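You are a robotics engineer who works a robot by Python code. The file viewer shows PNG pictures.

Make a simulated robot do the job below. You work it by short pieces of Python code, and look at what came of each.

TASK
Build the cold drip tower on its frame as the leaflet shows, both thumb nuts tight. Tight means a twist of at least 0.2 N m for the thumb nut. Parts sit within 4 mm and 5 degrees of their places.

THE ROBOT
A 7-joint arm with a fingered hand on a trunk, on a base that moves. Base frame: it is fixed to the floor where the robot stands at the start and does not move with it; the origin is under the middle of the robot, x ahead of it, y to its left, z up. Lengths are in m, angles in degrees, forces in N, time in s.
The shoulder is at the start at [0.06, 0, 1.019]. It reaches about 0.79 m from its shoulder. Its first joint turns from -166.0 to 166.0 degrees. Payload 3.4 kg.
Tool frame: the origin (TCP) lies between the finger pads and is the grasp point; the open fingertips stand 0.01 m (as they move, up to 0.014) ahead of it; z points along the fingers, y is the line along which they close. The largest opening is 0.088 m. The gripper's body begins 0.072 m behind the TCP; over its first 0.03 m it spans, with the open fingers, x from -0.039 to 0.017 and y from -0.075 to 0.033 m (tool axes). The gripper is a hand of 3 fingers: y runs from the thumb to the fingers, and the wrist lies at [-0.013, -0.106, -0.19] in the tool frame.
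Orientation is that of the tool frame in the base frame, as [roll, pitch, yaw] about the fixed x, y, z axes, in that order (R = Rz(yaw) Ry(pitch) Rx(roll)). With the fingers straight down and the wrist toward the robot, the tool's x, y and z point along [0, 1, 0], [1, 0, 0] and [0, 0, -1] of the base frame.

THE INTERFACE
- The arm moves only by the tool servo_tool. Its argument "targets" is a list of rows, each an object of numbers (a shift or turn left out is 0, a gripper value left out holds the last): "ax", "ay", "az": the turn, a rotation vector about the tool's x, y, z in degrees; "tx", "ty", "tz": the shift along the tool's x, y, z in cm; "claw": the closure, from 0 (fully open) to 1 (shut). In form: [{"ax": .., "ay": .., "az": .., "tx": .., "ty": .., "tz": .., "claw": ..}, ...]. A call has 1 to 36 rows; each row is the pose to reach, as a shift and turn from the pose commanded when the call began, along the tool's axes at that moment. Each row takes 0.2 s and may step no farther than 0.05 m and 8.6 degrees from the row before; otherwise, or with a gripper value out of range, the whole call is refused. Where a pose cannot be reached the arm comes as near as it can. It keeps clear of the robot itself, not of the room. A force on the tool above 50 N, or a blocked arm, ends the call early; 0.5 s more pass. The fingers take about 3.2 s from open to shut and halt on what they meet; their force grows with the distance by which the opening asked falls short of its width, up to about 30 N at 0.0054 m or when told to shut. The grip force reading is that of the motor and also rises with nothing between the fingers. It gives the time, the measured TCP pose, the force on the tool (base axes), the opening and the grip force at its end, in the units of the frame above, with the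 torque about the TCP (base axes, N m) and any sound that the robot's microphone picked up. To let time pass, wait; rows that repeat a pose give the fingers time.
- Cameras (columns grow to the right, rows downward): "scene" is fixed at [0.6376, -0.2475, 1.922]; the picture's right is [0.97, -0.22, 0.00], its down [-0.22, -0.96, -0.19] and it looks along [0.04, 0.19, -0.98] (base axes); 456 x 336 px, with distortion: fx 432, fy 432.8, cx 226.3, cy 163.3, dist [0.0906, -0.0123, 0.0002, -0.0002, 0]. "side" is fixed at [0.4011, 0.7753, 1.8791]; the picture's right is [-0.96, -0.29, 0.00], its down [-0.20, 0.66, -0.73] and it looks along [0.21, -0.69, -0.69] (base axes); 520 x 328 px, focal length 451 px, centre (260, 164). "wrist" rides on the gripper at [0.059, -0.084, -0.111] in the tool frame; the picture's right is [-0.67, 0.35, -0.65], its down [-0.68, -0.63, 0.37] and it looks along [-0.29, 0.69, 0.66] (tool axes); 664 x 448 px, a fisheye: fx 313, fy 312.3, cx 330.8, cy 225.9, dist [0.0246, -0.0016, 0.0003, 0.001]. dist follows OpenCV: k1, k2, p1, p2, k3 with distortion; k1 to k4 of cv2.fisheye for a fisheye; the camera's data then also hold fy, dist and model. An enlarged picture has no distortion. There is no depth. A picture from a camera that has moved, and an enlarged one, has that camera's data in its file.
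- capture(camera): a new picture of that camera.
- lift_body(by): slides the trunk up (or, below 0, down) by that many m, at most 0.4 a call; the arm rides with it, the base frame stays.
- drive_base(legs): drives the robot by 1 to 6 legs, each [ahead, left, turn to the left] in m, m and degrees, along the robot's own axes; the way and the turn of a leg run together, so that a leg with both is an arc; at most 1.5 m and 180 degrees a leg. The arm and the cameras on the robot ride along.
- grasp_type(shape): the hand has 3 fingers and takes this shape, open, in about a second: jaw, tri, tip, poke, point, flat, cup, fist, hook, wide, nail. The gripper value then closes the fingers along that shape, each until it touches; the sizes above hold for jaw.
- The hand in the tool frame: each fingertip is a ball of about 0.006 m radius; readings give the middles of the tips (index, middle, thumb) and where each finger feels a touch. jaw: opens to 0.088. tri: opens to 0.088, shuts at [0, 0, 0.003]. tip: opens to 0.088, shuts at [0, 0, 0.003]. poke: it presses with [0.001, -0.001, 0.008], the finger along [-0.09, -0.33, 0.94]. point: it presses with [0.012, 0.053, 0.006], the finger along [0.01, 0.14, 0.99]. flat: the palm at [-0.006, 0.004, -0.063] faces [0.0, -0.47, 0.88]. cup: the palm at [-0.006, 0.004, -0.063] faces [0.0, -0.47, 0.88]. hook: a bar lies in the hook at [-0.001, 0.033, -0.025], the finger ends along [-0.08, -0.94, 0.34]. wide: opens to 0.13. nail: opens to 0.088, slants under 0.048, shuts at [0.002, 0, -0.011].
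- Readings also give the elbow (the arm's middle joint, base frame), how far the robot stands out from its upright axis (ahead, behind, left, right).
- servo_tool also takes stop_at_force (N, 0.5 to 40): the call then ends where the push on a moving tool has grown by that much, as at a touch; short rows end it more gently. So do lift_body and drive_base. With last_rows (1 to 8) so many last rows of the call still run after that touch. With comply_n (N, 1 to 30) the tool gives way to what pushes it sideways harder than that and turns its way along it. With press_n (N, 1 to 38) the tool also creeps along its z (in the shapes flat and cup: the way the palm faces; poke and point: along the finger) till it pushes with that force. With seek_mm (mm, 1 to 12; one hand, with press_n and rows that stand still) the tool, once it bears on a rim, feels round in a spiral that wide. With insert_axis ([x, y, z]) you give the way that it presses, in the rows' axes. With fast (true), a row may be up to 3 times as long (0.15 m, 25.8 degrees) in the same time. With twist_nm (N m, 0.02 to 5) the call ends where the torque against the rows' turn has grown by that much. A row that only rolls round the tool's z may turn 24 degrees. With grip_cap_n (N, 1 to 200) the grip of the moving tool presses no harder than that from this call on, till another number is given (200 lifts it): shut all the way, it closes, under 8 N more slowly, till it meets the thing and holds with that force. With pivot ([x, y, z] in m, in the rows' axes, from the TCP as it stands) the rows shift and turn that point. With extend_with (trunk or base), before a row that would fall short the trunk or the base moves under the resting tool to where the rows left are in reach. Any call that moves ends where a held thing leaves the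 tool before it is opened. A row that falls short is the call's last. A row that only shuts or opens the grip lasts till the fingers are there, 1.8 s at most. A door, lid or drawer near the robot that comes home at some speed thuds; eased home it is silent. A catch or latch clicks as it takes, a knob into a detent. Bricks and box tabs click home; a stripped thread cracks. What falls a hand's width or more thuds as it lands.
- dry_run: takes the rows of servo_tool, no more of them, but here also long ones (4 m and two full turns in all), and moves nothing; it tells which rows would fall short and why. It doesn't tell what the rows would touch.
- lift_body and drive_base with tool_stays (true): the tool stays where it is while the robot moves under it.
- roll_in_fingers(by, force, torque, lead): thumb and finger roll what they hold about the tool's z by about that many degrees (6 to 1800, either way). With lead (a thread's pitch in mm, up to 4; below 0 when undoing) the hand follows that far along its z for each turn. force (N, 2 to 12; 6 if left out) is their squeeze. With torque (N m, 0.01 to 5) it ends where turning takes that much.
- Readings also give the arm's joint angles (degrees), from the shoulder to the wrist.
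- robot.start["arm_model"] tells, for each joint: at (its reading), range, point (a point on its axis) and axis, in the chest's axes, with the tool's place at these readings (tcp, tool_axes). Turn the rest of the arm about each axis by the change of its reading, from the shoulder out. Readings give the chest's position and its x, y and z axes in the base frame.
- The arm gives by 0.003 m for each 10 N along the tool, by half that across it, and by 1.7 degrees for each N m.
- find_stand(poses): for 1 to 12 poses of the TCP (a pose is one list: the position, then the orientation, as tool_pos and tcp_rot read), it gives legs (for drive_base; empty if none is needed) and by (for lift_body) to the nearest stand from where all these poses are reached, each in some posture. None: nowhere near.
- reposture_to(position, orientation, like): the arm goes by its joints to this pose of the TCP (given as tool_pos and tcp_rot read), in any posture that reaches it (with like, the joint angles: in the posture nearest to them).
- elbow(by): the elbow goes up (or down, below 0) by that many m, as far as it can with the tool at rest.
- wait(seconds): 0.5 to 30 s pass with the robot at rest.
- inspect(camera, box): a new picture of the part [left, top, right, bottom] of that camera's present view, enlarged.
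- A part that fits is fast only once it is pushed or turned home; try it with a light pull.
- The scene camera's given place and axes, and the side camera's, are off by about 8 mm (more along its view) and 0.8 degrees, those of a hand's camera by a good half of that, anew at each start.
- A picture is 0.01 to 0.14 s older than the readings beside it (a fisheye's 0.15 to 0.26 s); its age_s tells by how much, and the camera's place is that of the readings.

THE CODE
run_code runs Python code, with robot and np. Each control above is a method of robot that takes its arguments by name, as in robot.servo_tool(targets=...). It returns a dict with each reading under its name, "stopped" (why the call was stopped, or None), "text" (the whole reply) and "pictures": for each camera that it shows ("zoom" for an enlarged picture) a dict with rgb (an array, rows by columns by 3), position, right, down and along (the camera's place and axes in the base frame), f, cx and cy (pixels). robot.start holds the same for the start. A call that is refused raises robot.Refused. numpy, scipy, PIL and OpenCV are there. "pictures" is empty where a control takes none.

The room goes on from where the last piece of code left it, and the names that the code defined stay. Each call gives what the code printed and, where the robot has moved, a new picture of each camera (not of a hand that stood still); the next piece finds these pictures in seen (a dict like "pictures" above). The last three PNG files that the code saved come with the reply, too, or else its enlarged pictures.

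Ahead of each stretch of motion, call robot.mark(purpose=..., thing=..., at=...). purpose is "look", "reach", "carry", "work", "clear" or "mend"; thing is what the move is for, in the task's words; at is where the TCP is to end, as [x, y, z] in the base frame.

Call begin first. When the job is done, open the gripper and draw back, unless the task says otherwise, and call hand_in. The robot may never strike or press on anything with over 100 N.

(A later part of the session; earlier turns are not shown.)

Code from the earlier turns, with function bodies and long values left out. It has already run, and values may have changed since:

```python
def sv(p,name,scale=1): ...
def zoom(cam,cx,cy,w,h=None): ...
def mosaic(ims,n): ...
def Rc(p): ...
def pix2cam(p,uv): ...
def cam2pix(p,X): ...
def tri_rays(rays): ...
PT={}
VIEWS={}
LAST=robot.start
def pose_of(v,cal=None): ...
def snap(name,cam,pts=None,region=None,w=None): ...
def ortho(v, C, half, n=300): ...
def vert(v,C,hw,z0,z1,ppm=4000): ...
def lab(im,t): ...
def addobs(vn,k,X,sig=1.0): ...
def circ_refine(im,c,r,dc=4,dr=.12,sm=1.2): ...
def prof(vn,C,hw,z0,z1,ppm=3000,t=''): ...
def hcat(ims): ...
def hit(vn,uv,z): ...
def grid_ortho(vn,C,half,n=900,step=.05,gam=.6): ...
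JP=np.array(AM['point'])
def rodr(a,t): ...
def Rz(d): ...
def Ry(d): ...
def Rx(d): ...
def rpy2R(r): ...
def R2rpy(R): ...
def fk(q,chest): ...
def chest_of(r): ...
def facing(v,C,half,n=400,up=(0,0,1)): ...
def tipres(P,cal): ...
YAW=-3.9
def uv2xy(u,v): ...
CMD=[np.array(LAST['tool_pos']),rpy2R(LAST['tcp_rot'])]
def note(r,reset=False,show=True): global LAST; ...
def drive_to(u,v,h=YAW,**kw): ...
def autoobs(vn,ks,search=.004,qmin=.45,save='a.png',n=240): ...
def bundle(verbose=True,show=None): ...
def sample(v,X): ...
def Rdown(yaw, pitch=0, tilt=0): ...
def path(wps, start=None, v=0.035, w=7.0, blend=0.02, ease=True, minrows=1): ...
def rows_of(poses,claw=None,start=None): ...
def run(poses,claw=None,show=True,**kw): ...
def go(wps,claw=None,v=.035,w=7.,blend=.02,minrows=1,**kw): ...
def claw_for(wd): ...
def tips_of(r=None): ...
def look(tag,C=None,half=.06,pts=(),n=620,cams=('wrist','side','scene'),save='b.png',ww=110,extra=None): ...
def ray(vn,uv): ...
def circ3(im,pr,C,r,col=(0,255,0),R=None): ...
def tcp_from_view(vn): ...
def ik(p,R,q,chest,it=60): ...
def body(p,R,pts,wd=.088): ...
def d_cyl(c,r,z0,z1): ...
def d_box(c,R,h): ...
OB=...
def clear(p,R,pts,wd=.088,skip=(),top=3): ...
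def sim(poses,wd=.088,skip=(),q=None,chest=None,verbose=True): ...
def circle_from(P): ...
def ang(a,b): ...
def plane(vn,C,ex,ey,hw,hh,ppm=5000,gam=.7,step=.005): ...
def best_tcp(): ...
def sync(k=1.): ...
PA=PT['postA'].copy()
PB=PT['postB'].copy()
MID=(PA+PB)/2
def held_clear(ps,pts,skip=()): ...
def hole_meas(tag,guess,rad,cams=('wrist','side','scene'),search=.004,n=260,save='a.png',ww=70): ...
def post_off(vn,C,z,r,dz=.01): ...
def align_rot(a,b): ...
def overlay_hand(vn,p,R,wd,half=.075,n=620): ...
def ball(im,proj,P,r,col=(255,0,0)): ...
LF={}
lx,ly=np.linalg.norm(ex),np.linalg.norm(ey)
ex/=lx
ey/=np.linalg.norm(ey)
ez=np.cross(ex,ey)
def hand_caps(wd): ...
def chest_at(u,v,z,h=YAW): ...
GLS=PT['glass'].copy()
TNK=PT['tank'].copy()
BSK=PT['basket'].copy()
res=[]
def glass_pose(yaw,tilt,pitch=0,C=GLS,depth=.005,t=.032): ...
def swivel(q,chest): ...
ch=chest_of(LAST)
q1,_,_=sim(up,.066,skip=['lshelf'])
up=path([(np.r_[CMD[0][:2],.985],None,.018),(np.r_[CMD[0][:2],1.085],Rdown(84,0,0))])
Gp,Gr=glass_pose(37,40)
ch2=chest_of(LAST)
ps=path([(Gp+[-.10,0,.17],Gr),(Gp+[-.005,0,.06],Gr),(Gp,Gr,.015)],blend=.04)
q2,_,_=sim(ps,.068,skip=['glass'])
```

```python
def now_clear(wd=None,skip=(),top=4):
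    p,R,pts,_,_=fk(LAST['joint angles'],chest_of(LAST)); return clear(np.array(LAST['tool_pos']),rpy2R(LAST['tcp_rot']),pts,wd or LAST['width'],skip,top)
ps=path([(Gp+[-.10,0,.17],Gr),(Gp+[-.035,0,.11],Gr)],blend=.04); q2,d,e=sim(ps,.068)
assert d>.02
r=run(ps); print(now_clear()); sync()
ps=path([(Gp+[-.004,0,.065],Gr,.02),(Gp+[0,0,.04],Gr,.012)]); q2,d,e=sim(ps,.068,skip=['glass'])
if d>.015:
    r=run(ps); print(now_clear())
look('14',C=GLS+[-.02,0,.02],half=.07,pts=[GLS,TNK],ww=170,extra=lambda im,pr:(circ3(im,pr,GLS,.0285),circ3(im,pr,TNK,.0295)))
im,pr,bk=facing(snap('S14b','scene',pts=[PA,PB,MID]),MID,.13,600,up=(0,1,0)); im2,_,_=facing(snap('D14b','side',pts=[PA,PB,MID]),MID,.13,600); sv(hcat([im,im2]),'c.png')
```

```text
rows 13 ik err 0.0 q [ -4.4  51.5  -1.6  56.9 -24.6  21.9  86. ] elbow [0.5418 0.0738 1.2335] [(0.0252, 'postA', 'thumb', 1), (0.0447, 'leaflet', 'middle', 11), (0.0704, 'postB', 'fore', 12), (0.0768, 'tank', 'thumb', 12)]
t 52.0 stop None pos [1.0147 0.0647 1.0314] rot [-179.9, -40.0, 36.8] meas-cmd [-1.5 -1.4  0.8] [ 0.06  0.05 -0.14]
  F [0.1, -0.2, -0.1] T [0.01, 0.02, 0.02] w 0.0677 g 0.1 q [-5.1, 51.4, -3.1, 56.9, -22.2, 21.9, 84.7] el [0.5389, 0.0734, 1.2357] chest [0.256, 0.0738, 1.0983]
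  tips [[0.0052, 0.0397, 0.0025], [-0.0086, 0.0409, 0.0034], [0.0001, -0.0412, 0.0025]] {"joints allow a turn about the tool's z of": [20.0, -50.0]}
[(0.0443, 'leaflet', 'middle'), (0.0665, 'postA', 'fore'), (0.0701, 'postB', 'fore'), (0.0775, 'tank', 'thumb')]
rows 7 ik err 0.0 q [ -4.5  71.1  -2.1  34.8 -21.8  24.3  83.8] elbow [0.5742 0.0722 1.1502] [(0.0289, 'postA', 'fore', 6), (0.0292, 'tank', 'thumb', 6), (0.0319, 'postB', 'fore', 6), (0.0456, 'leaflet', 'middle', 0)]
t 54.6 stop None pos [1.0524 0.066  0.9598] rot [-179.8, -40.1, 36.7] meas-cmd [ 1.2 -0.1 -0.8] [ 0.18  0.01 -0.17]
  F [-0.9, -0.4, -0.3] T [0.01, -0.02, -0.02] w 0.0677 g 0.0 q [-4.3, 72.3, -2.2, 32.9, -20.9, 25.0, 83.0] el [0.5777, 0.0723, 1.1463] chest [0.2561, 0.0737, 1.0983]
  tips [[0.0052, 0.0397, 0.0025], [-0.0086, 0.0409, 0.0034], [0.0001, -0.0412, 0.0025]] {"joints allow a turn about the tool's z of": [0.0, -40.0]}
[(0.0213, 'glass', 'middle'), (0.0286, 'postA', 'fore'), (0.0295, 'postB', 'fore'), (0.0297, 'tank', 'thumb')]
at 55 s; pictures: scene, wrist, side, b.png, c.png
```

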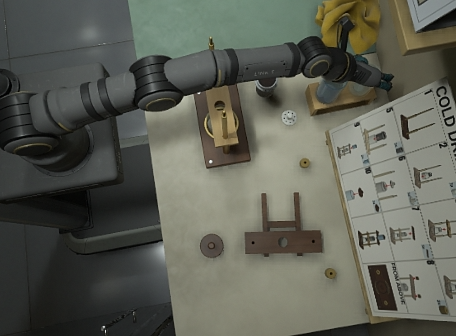

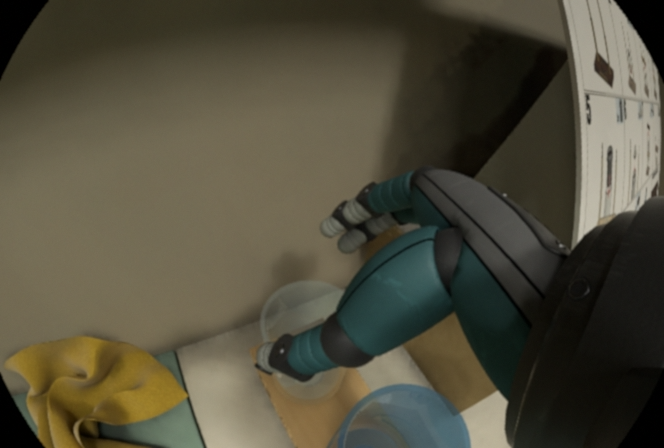

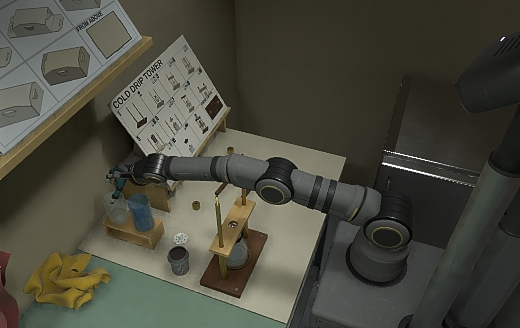

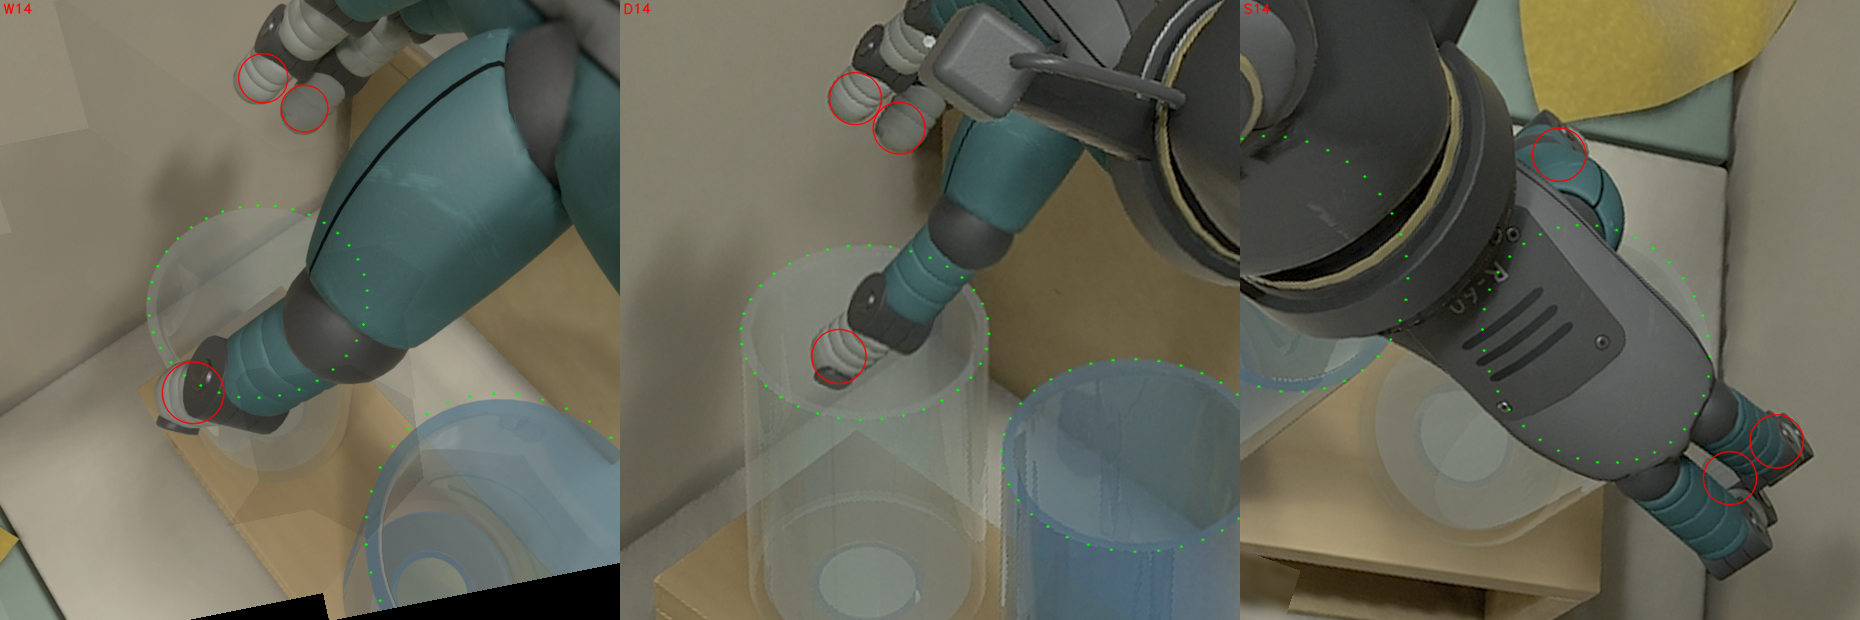

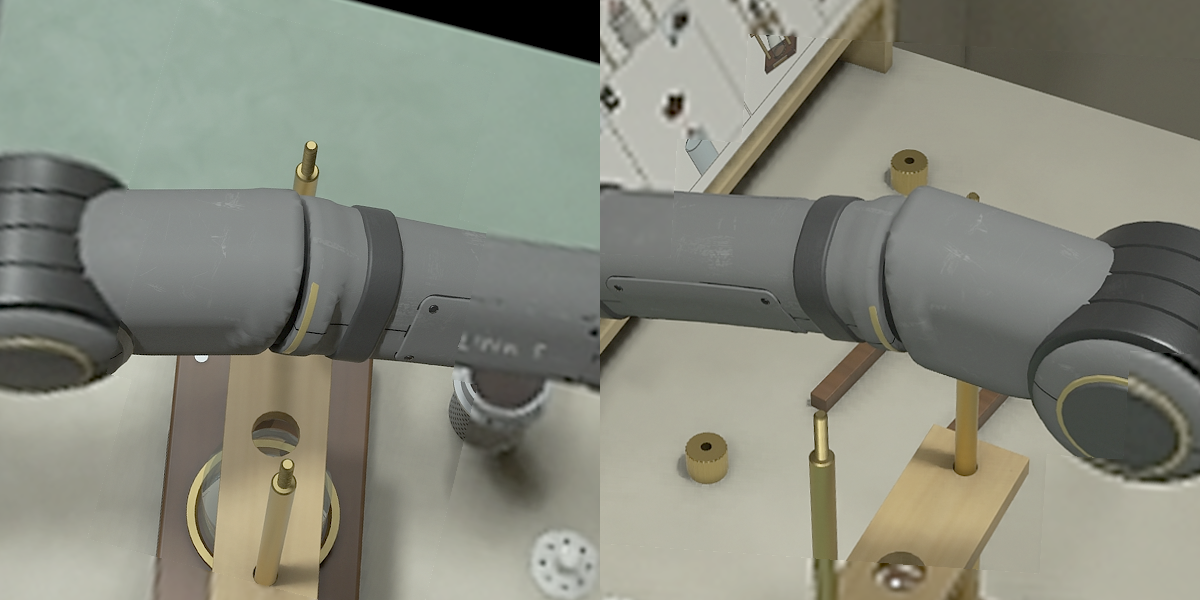

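```python
sync(); Gp2=Gp+[0,0,-.001]
ps=path([(Gp2,Gr)],v=.01); sim(ps,.068); print(clear(Gp2,Gr,None,.052))
r=run(ps,stop_at_force=4)
if not r['stopped']:
    r=run([tuple(CMD)]*2,1,grip_cap_n=14)
look('15',C=GLS+[-.02,0,0],half=.07,pts=[GLS,TNK],ww=170,extra=lambda im,pr:(circ3(im,pr,GLS,.0285),circ3(im,pr,TNK,.0295)))
pg,Rg_=best_tcp(); print(pg)
```

```text
rows 6 ik err 0.0 q [ -5.2  76.2  -4.4  33.1 -21.6  21.   86.2] elbow [0.5778 0.074  1.1273] [(0.0028, 'glass', 'thumb', 5), (0.0107, 'tank', 'thumb', 5), (0.0224, 'postA', 'fore', 5), (0.0299, 'postB', 'fore', 3)]
[(-0.0029, 'glass', 'thumb'), (0.0114, 'tank', 'thumb'), (0.0575, 'leaflet', 'palm')]
t 56.7 stop None pos [1.0513 0.0646 0.92  ] rot [179.7, -39.6, 37.5] meas-cmd [ 0.1 -1.5  0.4] [-0.43  0.18  0.31]
  F [0.1, 0.4, -0.2] T [-0.01, -0.03, -0.01] w 0.0677 g 0.1 q [-4.7, 76.1, -4.1, 33.3, -21.3, 20.9, 84.9] el [0.5788, 0.072, 1.1292] chest [0.2562, 0.0737, 1.0983]
  tips [[0.0052, 0.0397, 0.0025], [-0.0086, 0.0409, 0.0034], [0.0001, -0.0412, 0.0025]] {"joints allow a turn about the tool's z of": [0.0, -40.0]}
t 58.1 stop None pos [1.0513 0.0647 0.9202] rot [179.7, -39.6, 37.5] meas-cmd [ 0.1 -1.4  0.6] [-0.43  0.18  0.31]
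  F [0.5, -0.2, 0.3] T [0.03, 0.02, 0.02] w 0.0508 g 14.2 q [-4.8, 76.1, -4.1, 33.3, -21.3, 20.9, 84.9] el [0.5788, 0.072, 1.1292] chest [0.2561, 0.0738, 1.0983]
  tips [[0.0049, 0.0315, 0.0035], [-0.0089, 0.032, 0.003], [-0.0004, -0.0319, 0.0027]] {'mean force': [-0.11, 0.11, 0.06], 'touch': [[0.0046, 0.0279, 0.0037], [-0.0083, 0.0273, 0.0033], [-0.0007, -0.028, 0.0018]], "joints allow a turn about the tool's z of": [0.0, -40.0]}
[1.0506 0.0655 0.9195]
at 58 s; pictures: scene, wrist, side, b.png
```

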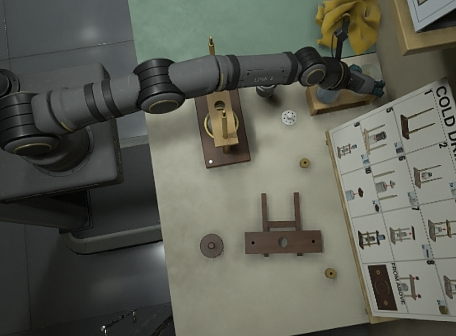

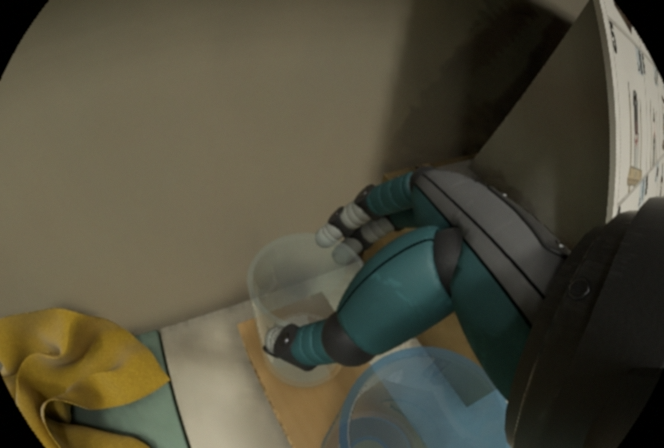

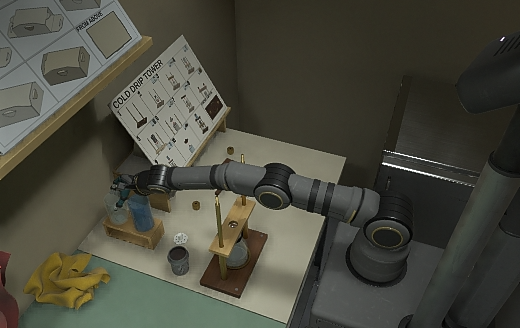

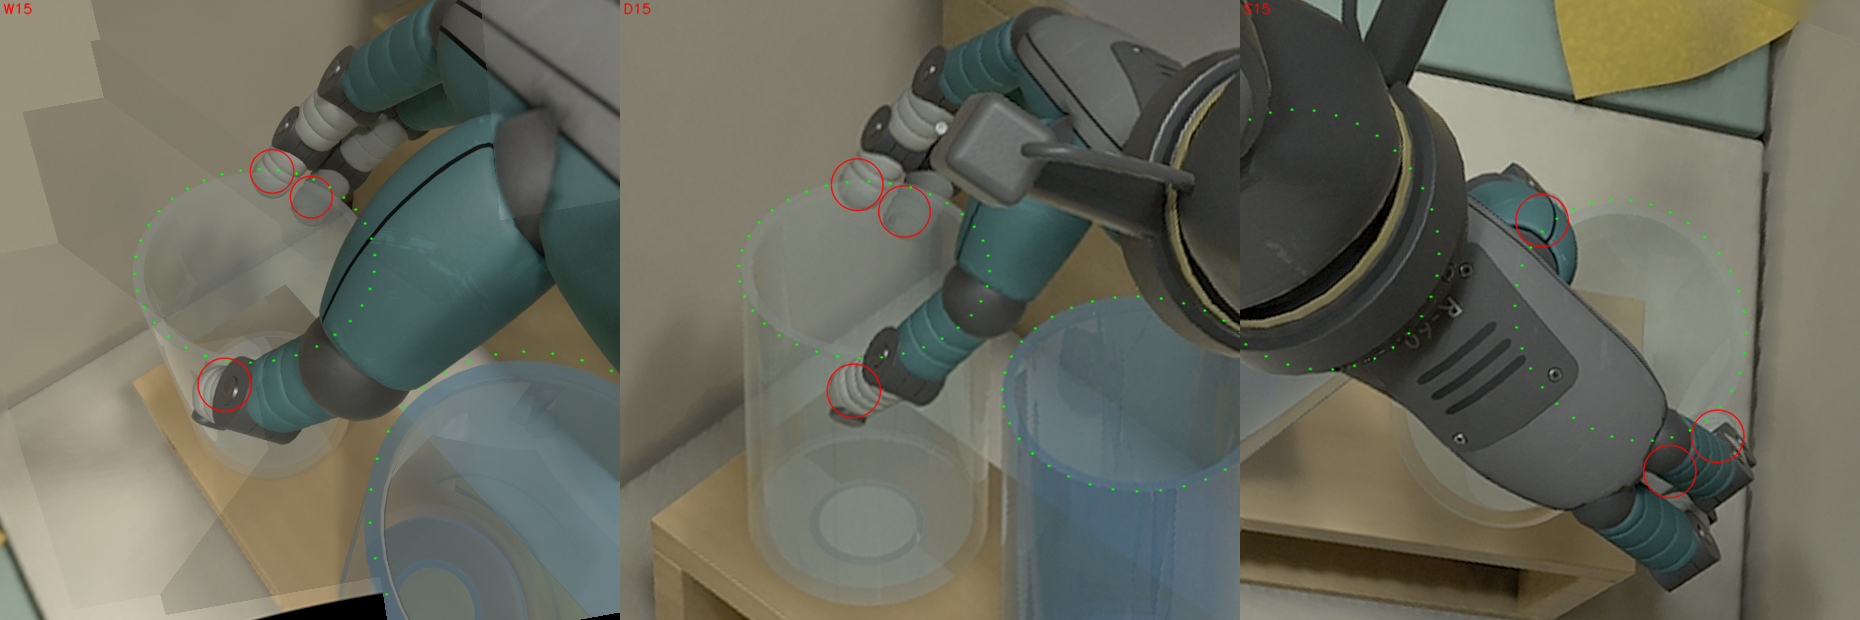

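```python
robot.mark(purpose='carry',thing='brewing glass',at=[float(MID[0]),float(MID[1]),1.027])
c0=CMD[0].copy()
ps=[(c0+[0,0,b],Gr) for b in (.003,.008,.015,.024,.034)]; sim(ps,.052,skip=['glass'])
r=run(ps,stop_at_force=5)
if not r['stopped']:
    OB.pop('glass')
    ps=path([(c0+[-.006,0,.15],Gr)],v=.025); sim(ps,.052); r=run(ps)
p,R=best_tcp(); Ct=p+R@Rg_.T@(GLS-pg)
look('16',C=Ct+[0,0,-.055],half=.08,ww=170,extra=lambda im,pr:(circ3(im,pr,Ct,.028),circ3(im,pr,Ct-[0,0,.085],.028)))
sv(hcat([prof(vn,Ct,.045,Ct[2]-.15,Ct[2]+.03,4000) for vn in ('W16','D16','S16')]),'a.png'); print(Ct)
```

```text
rows 5 ik err 0.0 q [ -4.8  71.8  -3.2  34.8 -20.9  23.5  83.9] elbow [0.5749 0.0732 1.1471] [(0.0123, 'tank', 'thumb', 0), (0.0223, 'postA', 'fore', 0), (0.0302, 'postB', 'fore', 2), (0.0521, 'leaflet', 'palm', 4)]
t 60.0 stop None pos [1.0513 0.0652 0.9509] rot [179.7, -39.6, 37.5] meas-cmd [ 0.1 -0.9 -2.7] [-0.43  0.18  0.31]
  F [0.7, 0.1, -0.3] T [0.01, 0.0, -0.01] w 0.0486 g 14.5 q [-4.5, 72.4, -2.8, 33.9, -20.5, 23.9, 82.6] el [0.5742, 0.0725, 1.1416] chest [0.2562, 0.0737, 1.0983]
  tips [[0.0054, 0.031, 0.0024], [-0.0089, 0.032, 0.003], [0.0, -0.0311, 0.0026]] {'touch': [[0.0052, 0.0281, 0.0024], [-0.0084, 0.027, 0.0032], [0.0005, -0.0286, 0.0016]], "joints allow a turn about the tool's z of": [0.0, -40.0]}
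rows 7 ik err 0.0 q [ -3.4  62.9   1.4  29.5 -18.4  37.2  76.2] elbow [0.5645 0.0695 1.1863] [(0.029, 'postA', 'fore', 0), (0.0314, 'tank', 'thumb', 0), (0.0336, 'postB', 'fore', 0), (0.0506, 'leaflet', 'palm', 1)]
t 61.8 stop None pos [1.045  0.0656 1.0692] rot [179.7, -39.6, 37.5] meas-cmd [-0.2 -0.5 -0.4] [-0.43  0.18  0.31]
  F [-0.2, 0.1, -1.3] T [-0.02, -0.01, 0.01] w 0.0486 g 14.1 q [-3.2, 63.6, 1.1, 28.4, -17.4, 37.7, 74.8] el [0.5624, 0.0696, 1.1847] chest [0.2562, 0.0737, 1.0983]
  tips [[0.0054, 0.031, 0.0024], [-0.0089, 0.032, 0.003], [0.0, -0.0311, 0.0026]] {'touch': [[0.0057, 0.0282, 0.0027], [-0.0084, 0.0274, 0.0029], [-0.0009, -0.0281, 0.0015]], "joints allow a turn about the tool's z of": [0.0, -70.0]}
[1.046  0.066  1.0763]
at 62 s; pictures: scene, wrist, side, b.png, a.png
```

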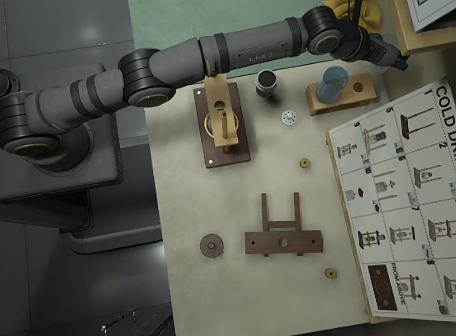

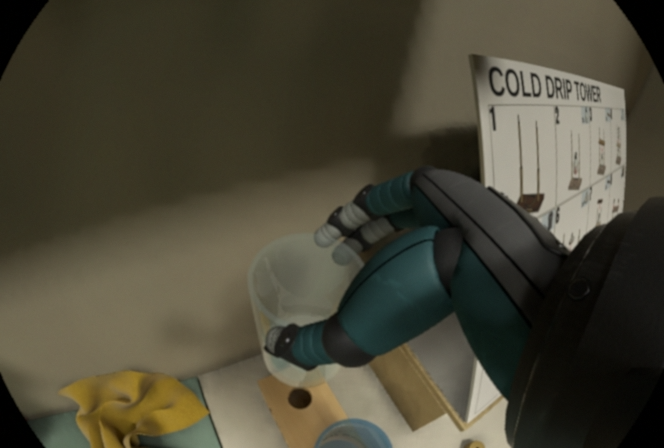

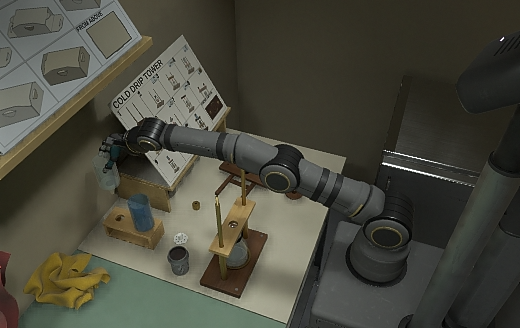

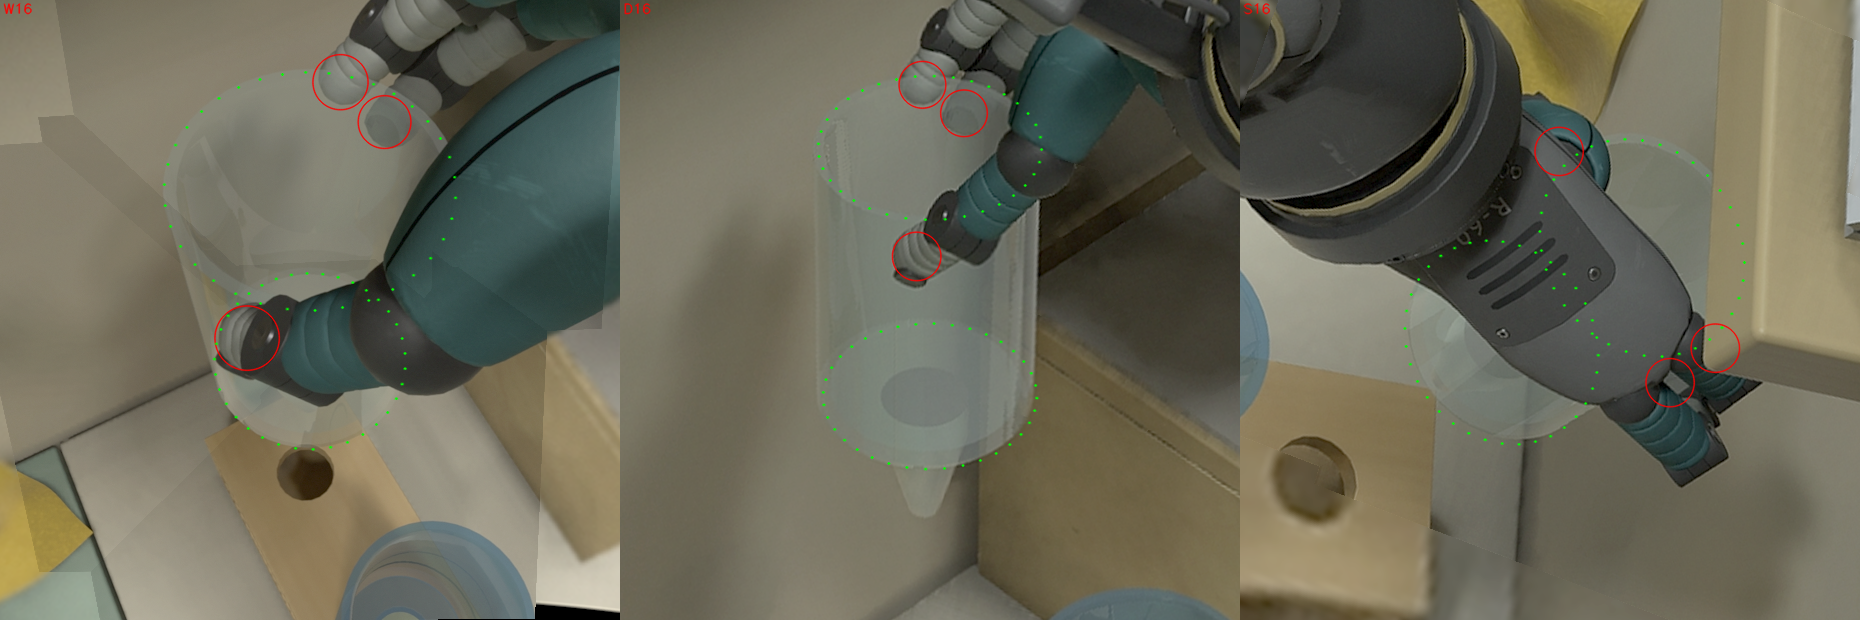

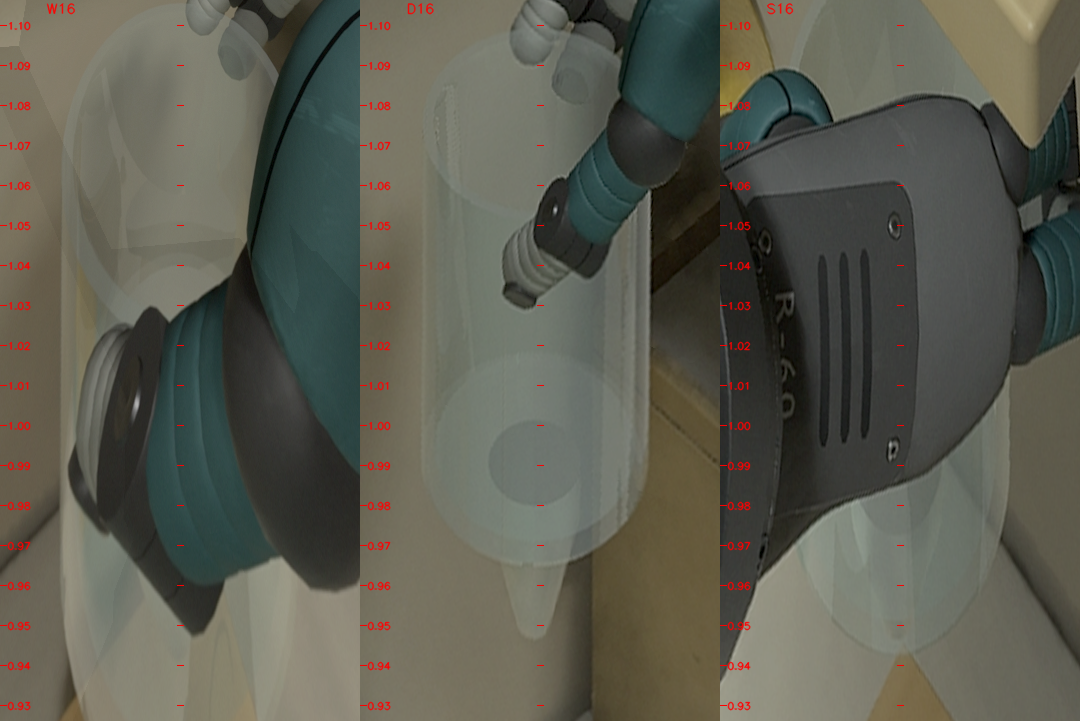

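```python
GT=R.T@(Ct-p)   # glass top centre in the tool
def ik_sw(p,R,chest,sw,q0=None):
    # posture with given elbow swivel
    w=p+R@[-.0126,-.106,-.19]; s=chest[0]+chest[1]@JP[1]; a=w-s; L=np.linalg.norm(a)
    if L>.571 or L<.24: return None
    a/=L; up=np.array([0,0,1.])-a*a[2]; up/=np.linalg.norm(up); e=up*np.cos(np.radians(sw))+np.cross(up,a)*np.sin(np.radians(sw))
    x=(L*L+.2626**2-.3125**2)/2/L; el=s+a*x+e*np.sqrt(.2626**2-x*x)
    f=(w-el)/.3125; n=e-f*(f@e); n/=np.linalg.norm(n)
    return np.array([s,s,s,el,el+f*.1025+n*.023,w,w]),L
OB['glassT']=d_cyl(MID,.029,.948,1.05)
DSC=PT['disc'].copy()
for nm,P_,skip in (('basket',np.r_[BSK[:2],.853],['basket']),('disc',np.r_[DSC[:2],.803],['basket'])):
    print(nm)
    for v in (-.05,.095,.2,.25,.3,.35,.4,.45):
        out=[]
        for zs in (1.098,):
          for yaw in range(-40,200,10):
            for tilt in (0,):
                R_=Rdown(yaw,0,tilt)
                for sw in (-30,0,30):
                    k=ik_sw(P_,R_,chest_at(.25,v,zs),sw)
                    if k is None: continue
                    out.append((clear(P_,R_,k[0],.066 if nm=='basket' else .03,skip)[0],yaw,sw,round(k[1],3)))
        print(v,sorted([o for o in out if o[2]==0],reverse=True)[:2],sorted(out,reverse=True)[:1])
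```

```text
basket
-0.05 [((-0.0126, 'postB', 'fore'), 140, 0, np.float64(0.483)), ((-0.015, 'postA', 'fore'), 30, 0, np.float64(0.55))] [((0.0058, 'postA', 'fore'), 30, 30, np.float64(0.55))]
0.095 [((0.0135, 'postA', 'fore'), 10, 0, np.float64(0.514)), ((0.0127, 'postA', 'fore'), 20, 0, np.float64(0.495))] [((0.0494, 'postA', 'fore'), 10, 30, np.float64(0.514))]
0.2 [((0.0405, 'postA', 'fore'), 0, 0, np.float64(0.5)), ((0.0391, 'postA', 'fore'), -10, 0, np.float64(0.519))] [((0.078, 'postA', 'fore'), -10, 30, np.float64(0.519))]
0.25 [((0.0533, 'postA', 'fore'), 0, 0, np.float64(0.492)), ((0.0533, 'postA', 'fore'), -10, 0, np.float64(0.511))] [((0.0789, 'lshelf', 'palm'), -10, 30, np.float64(0.511))]
0.3 [((0.0661, 'postA', 'fore'), -10, 0, np.float64(0.508)), ((0.0649, 'postA', 'fore'), -20, 0, np.float64(0.526))] [((0.0789, 'lshelf', 'palm'), -10, 30, np.float64(0.508))]
0.35 [((0.0783, 'postA', 'fore'), -10, 0, np.float64(0.51)), ((0.0771, 'lshelf', 'palm'), -20, 0, np.float64(0.528))] [((0.0789, 'lshelf', 'palm'), -10, 30, np.float64(0.51))]
0.4 [((0.0789, 'lshelf', 'palm'), -10, 0, np.float64(0.517)), ((0.0771, 'lshelf', 'palm'), -20, 0, np.float64(0.535))] [((0.0789, 'lshelf', 'palm'), -10, 30, np.float64(0.517))]
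0.45 [((0.0789, 'lshelf', 'palm'), -10, 0, np.float64(0.528)), ((0.0771, 'lshelf', 'palm'), -20, 0, np.float64(0.546))] [((0.0789, 'lshelf', 'palm'), -10, 30, np.float64(0.528))]
disc
-0.05 [((0.0112, 'postB', 'fore'), 170, 0, np.float64(0.569)), ((0.0103, 'postB', 'fore'), 160, 0, np.float64(0.551))] [((0.0337, 'leaflet', 'j7'), 160, -30, np.float64(0.551))]
0.095 [((-0.011, 'postA', 'fore'), 40, 0, np.float64(0.491)), ((-0.015, 'postB', 'fore'), 100, 0, np.float64(0.468))] [((0.0035, 'postB', 'fore'), 150, -30, np.float64(0.538))]
0.2 [((-0.0136, 'glassT', 'fore'), 110, 0, np.float64(0.498)), ((-0.0179, 'postB', 'fore'), 120, 0, np.float64(0.513))] [((0.0063, 'postA', 'fore'), 10, 30, np.float64(0.528))]
0.25 [((-0.014, 'postB', 'fore'), 130, 0, np.float64(0.548)), ((-0.0153, 'postA', 'fore'), -10, 0, np.float64(0.565))] [((0.0198, 'postA', 'fore'), 0, 30, np.float64(0.547))]
0.3 [((0.0026, 'postA', 'fore'), -10, 0, np.float64(0.571)), ((-0.0004, 'postA', 'fore'), 0, 0, np.float64(0.553))] [((0.0282, 'postA', 'fore'), 10, 30, np.float64(0.537))]
0.35 [((0.0133, 'postA', 'fore'), 0, 0, np.float64(0.563)), ((0.0061, 'postA', 'fore'), 10, 0, np.float64(0.548))] [((0.0352, 'postA', 'fore'), 10, 30, np.float64(0.548))]
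0.4 [((0.0179, 'postA', 'fore'), 10, 0, np.float64(0.563)), ((0.0076, 'postA', 'fore'), 20, 0, np.float64(0.55))] [((0.0385, 'postA', 'fore'), 10, 30, np.float64(0.563))]
0.45 [((0.0172, 'postA', 'fore'), 20, 0, np.float64(0.57)), ((0.0035, 'postA', 'fore'), 30, 0, np.float64(0.562))] [((0.03, 'postA', 'fore'), 20, 30, np.float64(0.57))]
at 62 s; pictures: none, as the robot has not moved
```

```python
gt=OB.pop('glassT'); sync()
HM_=np.r_[MID[:2],.948]
GLP=np.array([GT+Gr.T@[.028*np.cos(a),.028*np.sin(a),-z] for a in np.linspace(0,6.28,12) for z in (0,.04,.085)]+[GT+Gr.T@[0,0,-.127]])
for yaw in (5,15,60,70,80):
    Rp=Rdown(yaw,0,40); T=HM_+[0,0,.085]-Rp@GT; c0=CMD[0]
    ps=path([(c0+[-.02,0,.045],None,.025),(np.array([.88,.068,1.15]),Rdown(37+(yaw-37)*.3,0,40)),(T+[.0,0,.11],Rp),(T+[0,0,.052],Rp,.015),(T,Rp)],blend=.04)
    print(yaw); q,d,e=sim(ps,.066); print(swivel(q,chest_of(LAST)),held_clear(ps[:-3],GLP)[:3])
OB['glassT']=gt
for yaw in (-25,-15,-5,5):
    for tilt in (0,8,15):
        R_=Rdown(yaw,0,tilt);P_=np.r_[BSK[:2],.853]; k=ik_sw(P_,R_,chest_of(LAST),0); print(yaw,tilt,clear(P_,R_,k[0],.066,['basket'])[:1],k[1])
OB.pop('glassT')
```

```text
5
rows 19 ik err 0.0 q [ 33.2 -11.3  57.1 141.5 -66.6  41.1 172. ] elbow [0.3084 0.1121 1.3576] [(0.0139, 'postB', 'middle', 12), (0.0241, 'postA', 'thumb', 12), (0.0469, 'leaflet', 'middle', 1), (0.0626, 'lshelf', 'middle', 18)]
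(np.float64(9.7), np.float64(0.2574)) [(0.0212, 'lshelf', 15), (0.0358, 'lshelf', 14), (0.041, 'postB', 13)]
15
rows 19 ik err 0.0 q [ -0.4 -11.6  19.9 146.3 -79.9  35.4 172. ] elbow [0.2973 0.0823 1.3602] [(0.0057, 'postB', 'middle', 14), (0.0263, 'postA', 'thumb', 12), (0.0469, 'leaflet', 'middle', 1), (0.0626, 'lshelf', 'middle', 18)]
(np.float64(4.1), np.float64(0.2361)) [(0.0212, 'lshelf', 15), (0.0358, 'lshelf', 14), (0.0412, 'postB', 13)]
60
rows 19 ik err 0.0003 q [-16.4 -13.2 -27.7 147.  102.2  15.7 -68.9] elbow [0.2915 0.0473 1.3591] [(0.0002, 'postB', 'palm', 16), (0.0435, 'postA', 'thumb', 11), (0.0469, 'leaflet', 'middle', 1), (0.0628, 'lshelf', 'middle', 18)]
(np.float64(-6.3), np.float64(0.2328)) [(0.0212, 'lshelf', 15), (0.0357, 'lshelf', 14), (0.041, 'postA', 12)]
70
rows 19 ik err 0.0 q [ 23.2  -7.    5.5 142.5  89.8  32.3 -63.5] elbow [0.3205 0.0715 1.3612] [(-0.0043, 'postB', 'palm', 16), (0.0469, 'leaflet', 'middle', 1), (0.0492, 'postA', 'thumb', 10), (0.0632, 'lshelf', 'middle', 18)]
(np.float64(0.7), np.float64(0.2527)) [(0.0211, 'lshelf', 15), (0.0357, 'lshelf', 14), (0.041, 'postB', 13)]
80
rows 19 ik err 0.0 q [ 43.4  -1.8  22.3 136.9  81.   41.7 -64.5] elbow [0.3428 0.0611 1.3598] [(-0.0065, 'postB', 'palm', 16), (0.0469, 'leaflet', 'middle', 1), (0.0531, 'postA', 'thumb', 10), (0.0636, 'lshelf', 'middle', 18)]
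(np.float64(0.7), np.float64(0.2775)) [(0.0211, 'lshelf', 15), (0.0357, 'lshelf', 14), (0.0411, 'postB', 13)]
Traceback (most recent call last):
  File "code38", line 12, in <module>
    R_=Rdown(yaw,0,tilt);P_=np.r_[BSK[:2],.853]; k=ik_sw(P_,R_,chest_of(LAST),0); print(yaw,tilt,clear(P_,R_,k[0],.066,['basket'])[:1],k[1])
                                                                                                             ~^^^
TypeError: 'NoneType' object is not subscriptable
at 62 s; pictures: none, as the robot has not moved
```

```python
OB.pop('glassT',None)
def sim_stay(q,pose,a,b,n=10,wd=.05):
    w=9
    for s in np.linspace(0,1,n):
        ch=(a[0]*(1-s)+b[0]*s,b[1]); q,e=ik(pose[0],pose[1],q,ch); w=min(w,clear(pose[0],pose[1],fk(q,ch)[2],wd)[0][0])
    print('  stay q',np.round(q,1),'e',round(e,4),'clear',w,swivel(q,b)); return q
c0=CMD[0]
W1=(np.array([.82,.066,1.16]),Rdown(20,0,40))
psA=path([(c0+[-.02,0,.045],None,.025),W1],blend=.04); qa,_,_=sim(psA,.05); print(held_clear(psA,GLP)[:2])
for v,zs in ((.30,1.098),(.36,1.098)):
    chb=chest_at(.245,v,zs); print('STAND',v,zs); qb=sim_stay(qa,W1,chest_of(LAST),chb)
    for yaw in (-10,-3):
        Rp=Rdown(yaw,0,40); T=HM_+[0,0,.085]-Rp@GT
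        ps=path([(T+[.0,0,.11],Rp),(T+[0,0,.052],Rp,.015),(T,Rp)],blend=.04,start=W1); print(' glass',yaw); qg,d,e=sim(ps,.066,q=qb,chest=chb); print(swivel(qg,chb))
    OB['glassT']=gt
    Pb=np.r_[BSK[:2],.853];Rb=Rdown(0)
    ps=path([(T+[0,0,.13],Rp),(Pb+[0,0,.28],Rdown(0,0,15)),(Pb+[0,0,.1],Rb),(Pb,Rb)],start=(T,Rp),blend=.04); print(' basket'); q,d,e=sim(ps,.066,q=qg,chest=chb,skip=['basket','glassT']); print(swivel(q,chb))
    Tb=np.r_[MID[:2],1.046];Rt=Rdown(65)
    ps=path([(Pb+[0,0,.1],Rb),(Pb+[-.01,-.04,.3],Rdown(20)),(Tb+[0,0,.11],Rt),(Tb,Rt)],start=(Pb,Rb),blend=.04); q,d,e=sim(ps,.06,q=q,chest=chb,skip=['basket','glassT']); print(swivel(q,chb))
    for yaw,tilt in ((-10,20),(-15,30),(-25,30)):
        Pd=np.r_[DSC[:2],.803];Rd=Rdown(yaw,0,tilt); print(' disc',yaw,tilt)
        ps=path([(Tb+[0,0,.11],Rt),(Pd+[0,0,.3],Rd),(Pd,Rd)],start=(Tb,Rt),blend=.04); q2,d,e=sim(ps,.03,q=q,chest=chb,skip=['basket','glassT']); print(swivel(q2,chb))
    OB.pop('glassT')
```

```text
rows 10 ik err 0.0 q [-33.    1.4 -21.2 106.2 -50.2  38.5 123.2] elbow [0.3566 0.0775 1.3581] [(0.0495, 'leaflet', 'middle', 1), (0.0698, 'wall', 'index', 0), (0.0739, 'postB', 'fore', 0), (0.0753, 'postA', 'fore', 0)]
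[(0.0458, 'tank', 0), (0.0468, 'tank', 1)]
STAND 0.3 1.098
  stay q [ -8.2   7.2 -31.7 100.4   1.4  21.2  57.4] e 0.0 clear 0.0953 (np.float64(4.3), np.float64(0.4199))
 glass -10
rows 12 ik err 0.0 q [ -9.7  -3.2 -23.4 138.3 -89.7  32.9 171.7] elbow [0.3438 0.2662 1.3601] [(0.0107, 'postA', 'cam', 11), (0.0195, 'postB', 'middle', 4), (0.0626, 'lshelf', 'middle', 11), (0.0813, 'postBl', 'middle', 11)]
(np.float64(-1.3), np.float64(0.2715))
 glass -3
rows 11 ik err 0.0 q [-16.4  -5.8 -33.9 140.2 -98.8  26.8 172. ] elbow [0.3319 0.2598 1.3602] [(0.0161, 'postA', 'cam', 10), (0.0184, 'postB', 'middle', 4), (0.0626, 'lshelf', 'middle', 10), (0.0806, 'postBl', 'middle', 10)]
(np.float64(-3.3), np.float64(0.2631))
 basket
rows 18 ik err 0.0 q [-17.5  58.4 -26.2  75.5 -19.6  50.  102.1] elbow [0.5605 0.3194 1.2083] [(0.0189, 'postB', 'index', 0), (0.0223, 'postA', 'thumb', 3), (0.0745, 'lshelf', 'j7', 17), (0.0955, 'postBl', 'middle', 0)]
(np.float64(22.3), np.float64(0.4944))
rows 20 ik err 0.0 q [ -4.3  -1.7 -33.6 120.9  10.3  24.1 -16.6] elbow [0.3468 0.2592 1.3594] [(0.0352, 'postA', 'thumb', 13), (0.0381, 'postB', 'palm', 18), (0.0767, 'lshelf', 'palm', 0), (0.0975, 'postAl', 'palm', 0)]
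(np.float64(-1.0), np.float64(0.3438))
 disc -10 20
rows 25 ik err 0.0 q [ -9.4  72.3 -31.6  66.3 -17.9  32.5 119.4] elbow [0.5831 0.2849 1.1495] [(0.0298, 'postA', 'fore', 20), (0.0376, 'tank', 'cam', 24), (0.0381, 'postB', 'palm', 0), (0.0466, 'lshelf', 'fore', 24)]
(np.float64(30.9), np.float64(0.5162))
 disc -15 30
rows 26 ik err 0.0 q [-13.5  72.3 -33.8  72.8 -28.4  26.  142.1] elbow [0.5819 0.302  1.1503] [(0.0289, 'lshelf', 'wrist', 25), (0.0326, 'postA', 'fore', 20), (0.0381, 'postB', 'palm', 0), (0.0505, 'tank', 'cam', 25)]
(np.float64(33.4), np.float64(0.5011))
 disc -25 30
rows 27 ik err 0.0 q [ -9.6  74.1 -27.8  63.9 -30.6  39.6 147.9] elbow [0.5846 0.2878 1.1401] [(0.036, 'tank', 'cam', 26), (0.0381, 'postB', 'palm', 0), (0.0449, 'postA', 'thumb', 0), (0.0487, 'lshelf', 'fore', 26)]
(np.float64(27.7), np.float64(0.5214))
STAND 0.36 1.098
  stay q [  6.4  13.  -26.6  93.5  22.4  23.8  34.2] e 0.0 clear 0.0953 (np.float64(6.5), np.float64(0.4428))
 glass -10
rows 12 ik err 0.0 q [ -5.2   1.4 -31.2 133.6 -97.   22.8 171.8] elbow [0.3657 0.3209 1.3579] [(0.0107, 'postA', 'cam', 11), (0.0195, 'postB', 'middle', 4), (0.0626, 'lshelf', 'middle', 11), (0.0813, 'postBl', 'middle', 11)]
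(np.float64(0.7), np.float64(0.2915))
 glass -3
rows 11 ik err 0.003 q [  29.2    0.1   -0.5  134.1 -105.2   15.6  172. ] elbow [0.3588 0.3186 1.3586] [(0.0161, 'postA', 'cam', 10), (0.0184, 'postB', 'middle', 4), (0.0626, 'lshelf', 'middle', 10), (0.0806, 'postBl', 'middle', 10)]
(np.float64(0.0), np.float64(0.2897))
 basket
rows 18 ik err 0.0 q [  5.5  55.7  -1.6  74.3 -46.1  52.8 109.6] elbow [0.5609 0.2987 1.2164] [(0.0189, 'postB', 'index', 0), (0.0223, 'postA', 'thumb', 3), (0.0745, 'lshelf', 'j7', 17), (0.0955, 'postBl', 'middle', 0)]
(np.float64(1.3), np.float64(0.4976))
rows 20 ik err 0.0 q [ 47.1   5.6   9.2 112.9  20.7  27.3 -32.7] elbow [0.3713 0.2953 1.3541] [(0.0352, 'postA', 'thumb', 13), (0.0381, 'postB', 'palm', 18), (0.0767, 'lshelf', 'palm', 0), (0.0975, 'postAl', 'palm', 0)]
(np.float64(-1.0), np.float64(0.3749))
 disc -10 20
rows 25 ik err 0.0 q [  9.3  70.9 -11.6  60.3 -45.   35.6 126. ] elbow [0.5783 0.2723 1.1513] [(0.0217, 'postA', 'fore', 20), (0.0376, 'tank', 'cam', 24), (0.0381, 'postB', 'palm', 0), (0.0456, 'lshelf', 'fore', 24)]
(np.float64(11.2), np.float64(0.5288))
 disc -15 30
rows 26 ik err 0.0 q [  4.8  69.9 -16.7  67.8 -54.9  28.9 150.1] elbow [0.581  0.2896 1.157 ] [(0.0268, 'postA', 'fore', 21), (0.0289, 'lshelf', 'wrist', 25), (0.0381, 'postB', 'palm', 0), (0.0505, 'tank', 'cam', 25)]
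(np.float64(16.3), np.float64(0.5129))
 disc -25 30
rows 27 ik err 0.0 q [  8.   73.1  -9.3  59.  -54.4  42.5 151.9] elbow [0.5819 0.2791 1.1412] [(0.036, 'tank', 'cam', 26), (0.0381, 'postA', 'fore', 22), (0.0381, 'postB', 'palm', 0), (0.0472, 'lshelf', 'fore', 26)]
(np.float64(9.2), np.float64(0.5313))
at 62 s; pictures: none, as the robot has not moved
```

```python
def simq(ps,q,ch,wd,skip=()):
    Q=[];w=(9,)
    for p,R in ps:
        q,e=ik(p,R,q,ch);Q.append(q); c=clear(p,R,fk(q,ch)[2],wd,skip)[0]; w=min(w,c)
        if e>.001: w=(-1,'ik')
    Q=np.array(Q); return q,'%s j6min %.0f j7 %.0f..%.0f j4 %.0f..%.0f step %.0f sw %s'%(w,np.abs(Q[:,5]).min(),Q[:,6].min(),Q[:,6].max(),Q[:,3].min(),Q[:,3].max(),np.abs(np.diff(Q,axis=0)).max(),swivel(q,ch)[0])
for u,v,zs in ((.25,.093,.98),(.245,.30,1.02),(.245,.30,.96),(.23,.33,1.0),(.22,.30,1.098)):
    chb=chest_at(u,v,zs); print('STAND',u,v,zs); chm=chest_at(u,v,1.098); qb=sim_stay(qa,W1,chest_of(LAST),chm); qb=sim_stay(qb,W1,chm,chb)
    Rp=Rdown(-1,0,40); T=HM_+[0,0,.085]-Rp@GT
    qg,s=simq(path([(T+[.0,0,.11],Rp),(T+[0,0,.052],Rp,.015),(T,Rp)],blend=.04,start=W1),qb,chb,.066); print('  glass',s)
    OB['glassT']=gt; sk=['basket','glassT']
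    q,s=simq(path([(T+[0,0,.13],Rp),(Pb+[0,0,.28],Rdown(0,0,15)),(Pb+[0,0,.1],Rb),(Pb,Rb)],start=(T,Rp),blend=.04),qg,chb,.066,sk); print('  basket',s)
    q,s=simq(path([(Pb+[0,0,.1],Rb),(Pb+[-.01,-.04,.3],Rdown(20)),(Tb+[0,0,.11],Rt),(Tb,Rt)],start=(Pb,Rb),blend=.04),q,chb,.06,sk); print('  place',s)
    Rd=Rdown(-25,0,28)
    q,s=simq(path([(Tb+[0,0,.11],Rt),(Pd+[0,0,.3],Rd),(Pd,Rd)],start=(Tb,Rt),blend=.04),q,chb,.03,sk); print('  disc',s)
    OB.pop('glassT')
```

```text
STAND 0.25 0.093 0.98
  stay q [-33.    1.4 -21.2 106.1 -50.   38.3 122.9] e 0.0 clear 0.0953 (np.float64(0.6), np.float64(0.4001))
  stay q [-32.8   1.3 -21.1  84.5 -35.7  54.4 102.4] e 0.0 clear 0.0953 (np.float64(0.6), np.float64(0.47))
  glass (0.0172, 'postB', 'middle') j6min 57 j7 107..153 j4 88..127 step 9 sw -2.6
  basket (-1, 'ik') j6min 69 j7 97..151 j4 14..124 step 27 sw 6.1
  place (-1, 'ik') j6min 86 j7 18..114 j4 2..57 step 32 sw -163.4
  disc (-1, 'ik') j6min 96 j7 18..166 j4 2..64 step 85 sw -52.5
STAND 0.245 0.3 1.02
  stay q [ -8.2   7.2 -31.7 100.4   1.4  21.2  57.4] e 0.0 clear 0.0953 (np.float64(4.3), np.float64(0.4199))
  stay q [ -8.2   6.1 -32.1  87.2   0.8  35.3  57.4] e 0.0 clear 0.0953 (np.float64(4.0), np.float64(0.462))
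  glass (0.0172, 'postB', 'middle') j6min 28 j7 65..134 j4 91..134 step 15 sw -4.5
  basket (0.0178, 'postB', 'index') j6min 30 j7 91..129 j4 64..132 step 12 sw 10.1
  place (0.0352, 'postA', 'thumb') j6min 38 j7 -11..102 j4 51..111 step 12 sw -1.9
  disc (0.0287, 'postA', 'fore') j6min 41 j7 -10..145 j4 45..109 step 11 sw 13.1
STAND 0.245 0.3 0.96
  stay q [ -8.2   7.2 -31.7 100.4   1.4  21.2  57.4] e 0.0 clear 0.0953 (np.float64(4.3), np.float64(0.4199))
  stay q [ -6.4   8.8 -32.3  73.2   3.9  47.1  55.4] e 0.0 clear 0.0953 (np.float64(6.3), np.float64(0.5003))
  glass (0.0172, 'postB', 'middle') j6min 37 j7 61..118 j4 78..126 step 13 sw -7.9
  basket (0.0178, 'postB', 'index') j6min 39 j7 82..115 j4 44..123 step 15 sw 11.6
  place (-1, 'ik') j6min 67 j7 -7..95 j4 2..73 step 24 sw 177.7
  disc (-1, 'ik') j6min 49 j7 -7..132 j4 2..70 step 17 sw 25.0
STAND 0.23 0.33 1.0
  stay q [  3.2  12.7 -24.6  93.5  11.7  22.8  46.7] e 0.0 clear 0.0953 (np.float64(5.9), np.float64(0.4425))
  stay q [  3.   12.8 -26.4  75.5   9.2  40.7  49.9] e 0.0 clear 0.0953 (np.float64(7.1), np.float64(0.4944))
  glass (0.0172, 'postB', 'middle') j6min 26 j7 55..122 j4 80..126 step 15 sw -4.1
  basket (0.0178, 'postB', 'index') j6min 28 j7 83..117 j4 51..124 step 14 sw 12.1
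  place (0.0352, 'postA', 'thumb') j6min 43 j7 -17..95 j4 27..101 step 16 sw -0.1
  disc (-1, 'ik') j6min 46 j7 -16..119 j4 2..99 step 24 sw -166.1
STAND 0.22 0.3 1.098
  stay q [ -1.5  12.2 -24.5  94.1   1.7  22.5  58.6] e 0.0 clear 0.0953 (np.float64(5.7), np.float64(0.4406))
  stay q [ -1.5  12.2 -24.5  94.1   1.7  22.5  58.6] e 0.0 clear 0.0953 (np.float64(5.7), np.float64(0.4406))
  glass (0.0172, 'postB', 'middle') j6min 21 j7 66..172 j4 98..135 step 22 sw -0.2
  basket (0.0178, 'postB', 'index') j6min 24 j7 94..164 j4 65..134 step 14 sw 19.4
  place (0.0352, 'postA', 'thumb') j6min 25 j7 -16..101 j4 61..116 step 14 sw 1.2
  disc (0.0316, 'tank', 'cam') j6min 27 j7 -14..140 j4 47..114 step 13 sw 25.9
at 62 s; pictures: none, as the robot has not moved
```

```python
chb=chest_at(.243,.315,1.098); qb=sim_stay(qa,W1,chest_of(LAST),chb)
Rp=Rdown(-1,0,40); T=HM_+[0,0,.085]-Rp@GT
qg,s=simq(path([(T+[.0,0,.115],Rp)],start=W1),qb,chb,.05); print(s)
qg,s=simq(path([(T,Rp)],start=(T+[0,0,.055],Rp)),qg,chest_at(.243,.315,1.038),.066); print(s)
r=run(psA); print(now_clear())
r=drive_to(.243,.315,tool_stays=True); sync(); print(now_clear())
ps=path([(T+[.0,0,.115],Rp)],v=.025); q,s=simq(ps,np.array(LAST['joint angles']),chest_of(LAST),.05); print(s,held_clear(ps,GLP)[:2])
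```

```text
stay q [ -3.9   8.9 -29.9  98.4   7.5  21.6  50.9] e 0.0 clear 0.0953 (np.float64(5.0), np.float64(0.4266))
(0.0242, 'postB', 'middle') j6min 20 j7 59..122 j4 102..128 step 20 sw -8.8
(0.0178, 'postB', 'index') j6min 25 j7 127..140 j4 130..134 step 7 sw -5.0
t 64.7 stop None pos [0.8178 0.0681 1.1583] rot [-180.0, -40.4, 20.2] meas-cmd [-2.2  2.1 -1.7] [ 0.14 -0.38  0.2 ]
  F [0.2, 1.1, -0.7] T [0.02, 0.02, 0.0] w 0.0486 g 14.3 q [-29.8, 1.2, -17.8, 107.0, -51.1, 38.0, 124.4] el [0.3549, 0.0779, 1.3568] chest [0.2555, 0.0738, 1.0988]
  tips [[0.0054, 0.031, 0.0024], [-0.0089, 0.032, 0.003], [0.0, -0.0311, 0.0026]] {'touch': [[0.005, 0.0278, 0.0031], [-0.0082, 0.0266, 0.0037], [0.0005, -0.0282, 0.0019]], "joints allow a turn about the tool's z of": [120.0, -30.0]}
[(0.0924, 'postA', 'j7'), (0.0995, 'postB', 'palm'), (0.159, 'wshelf', 'cam'), (0.213, 'leaflet', 'index')]
t 69.8 stop None pos [0.8192 0.0698 1.1588] rot [179.9, -40.2, 19.7] meas-cmd [0. 0. 0.] [0. 0. 0.]
  F [0.5, 0.8, -1.2] T [0.0, -0.03, 0.03] w 0.0488 g 13.5 q [0.0, 8.4, -25.7, 99.3, 4.8, 20.7, 53.5] el [0.3908, 0.2759, 1.3518] chest [0.2641, 0.3, 1.099]
  tips [[0.0052, 0.0308, 0.0032], [-0.0089, 0.032, 0.003], [-0.001, -0.0322, 0.0025]] {'touch': [[0.0042, 0.0283, 0.0032], [-0.0082, 0.0273, 0.003], [-0.001, -0.0278, 0.0018]]}
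[(0.0922, 'postA', 'j7'), (0.1016, 'postB', 'palm'), (0.1566, 'wshelf', 'cam'), (0.2129, 'leaflet', 'index')]
(0.0246, 'postB', 'middle') j6min 20 j7 60..120 j4 102..128 step 16 sw -7.3 [(0.0411, 'postA', 5), (0.0415, 'postA', 6)]
at 70 s; pictures: scene, wrist, side
```

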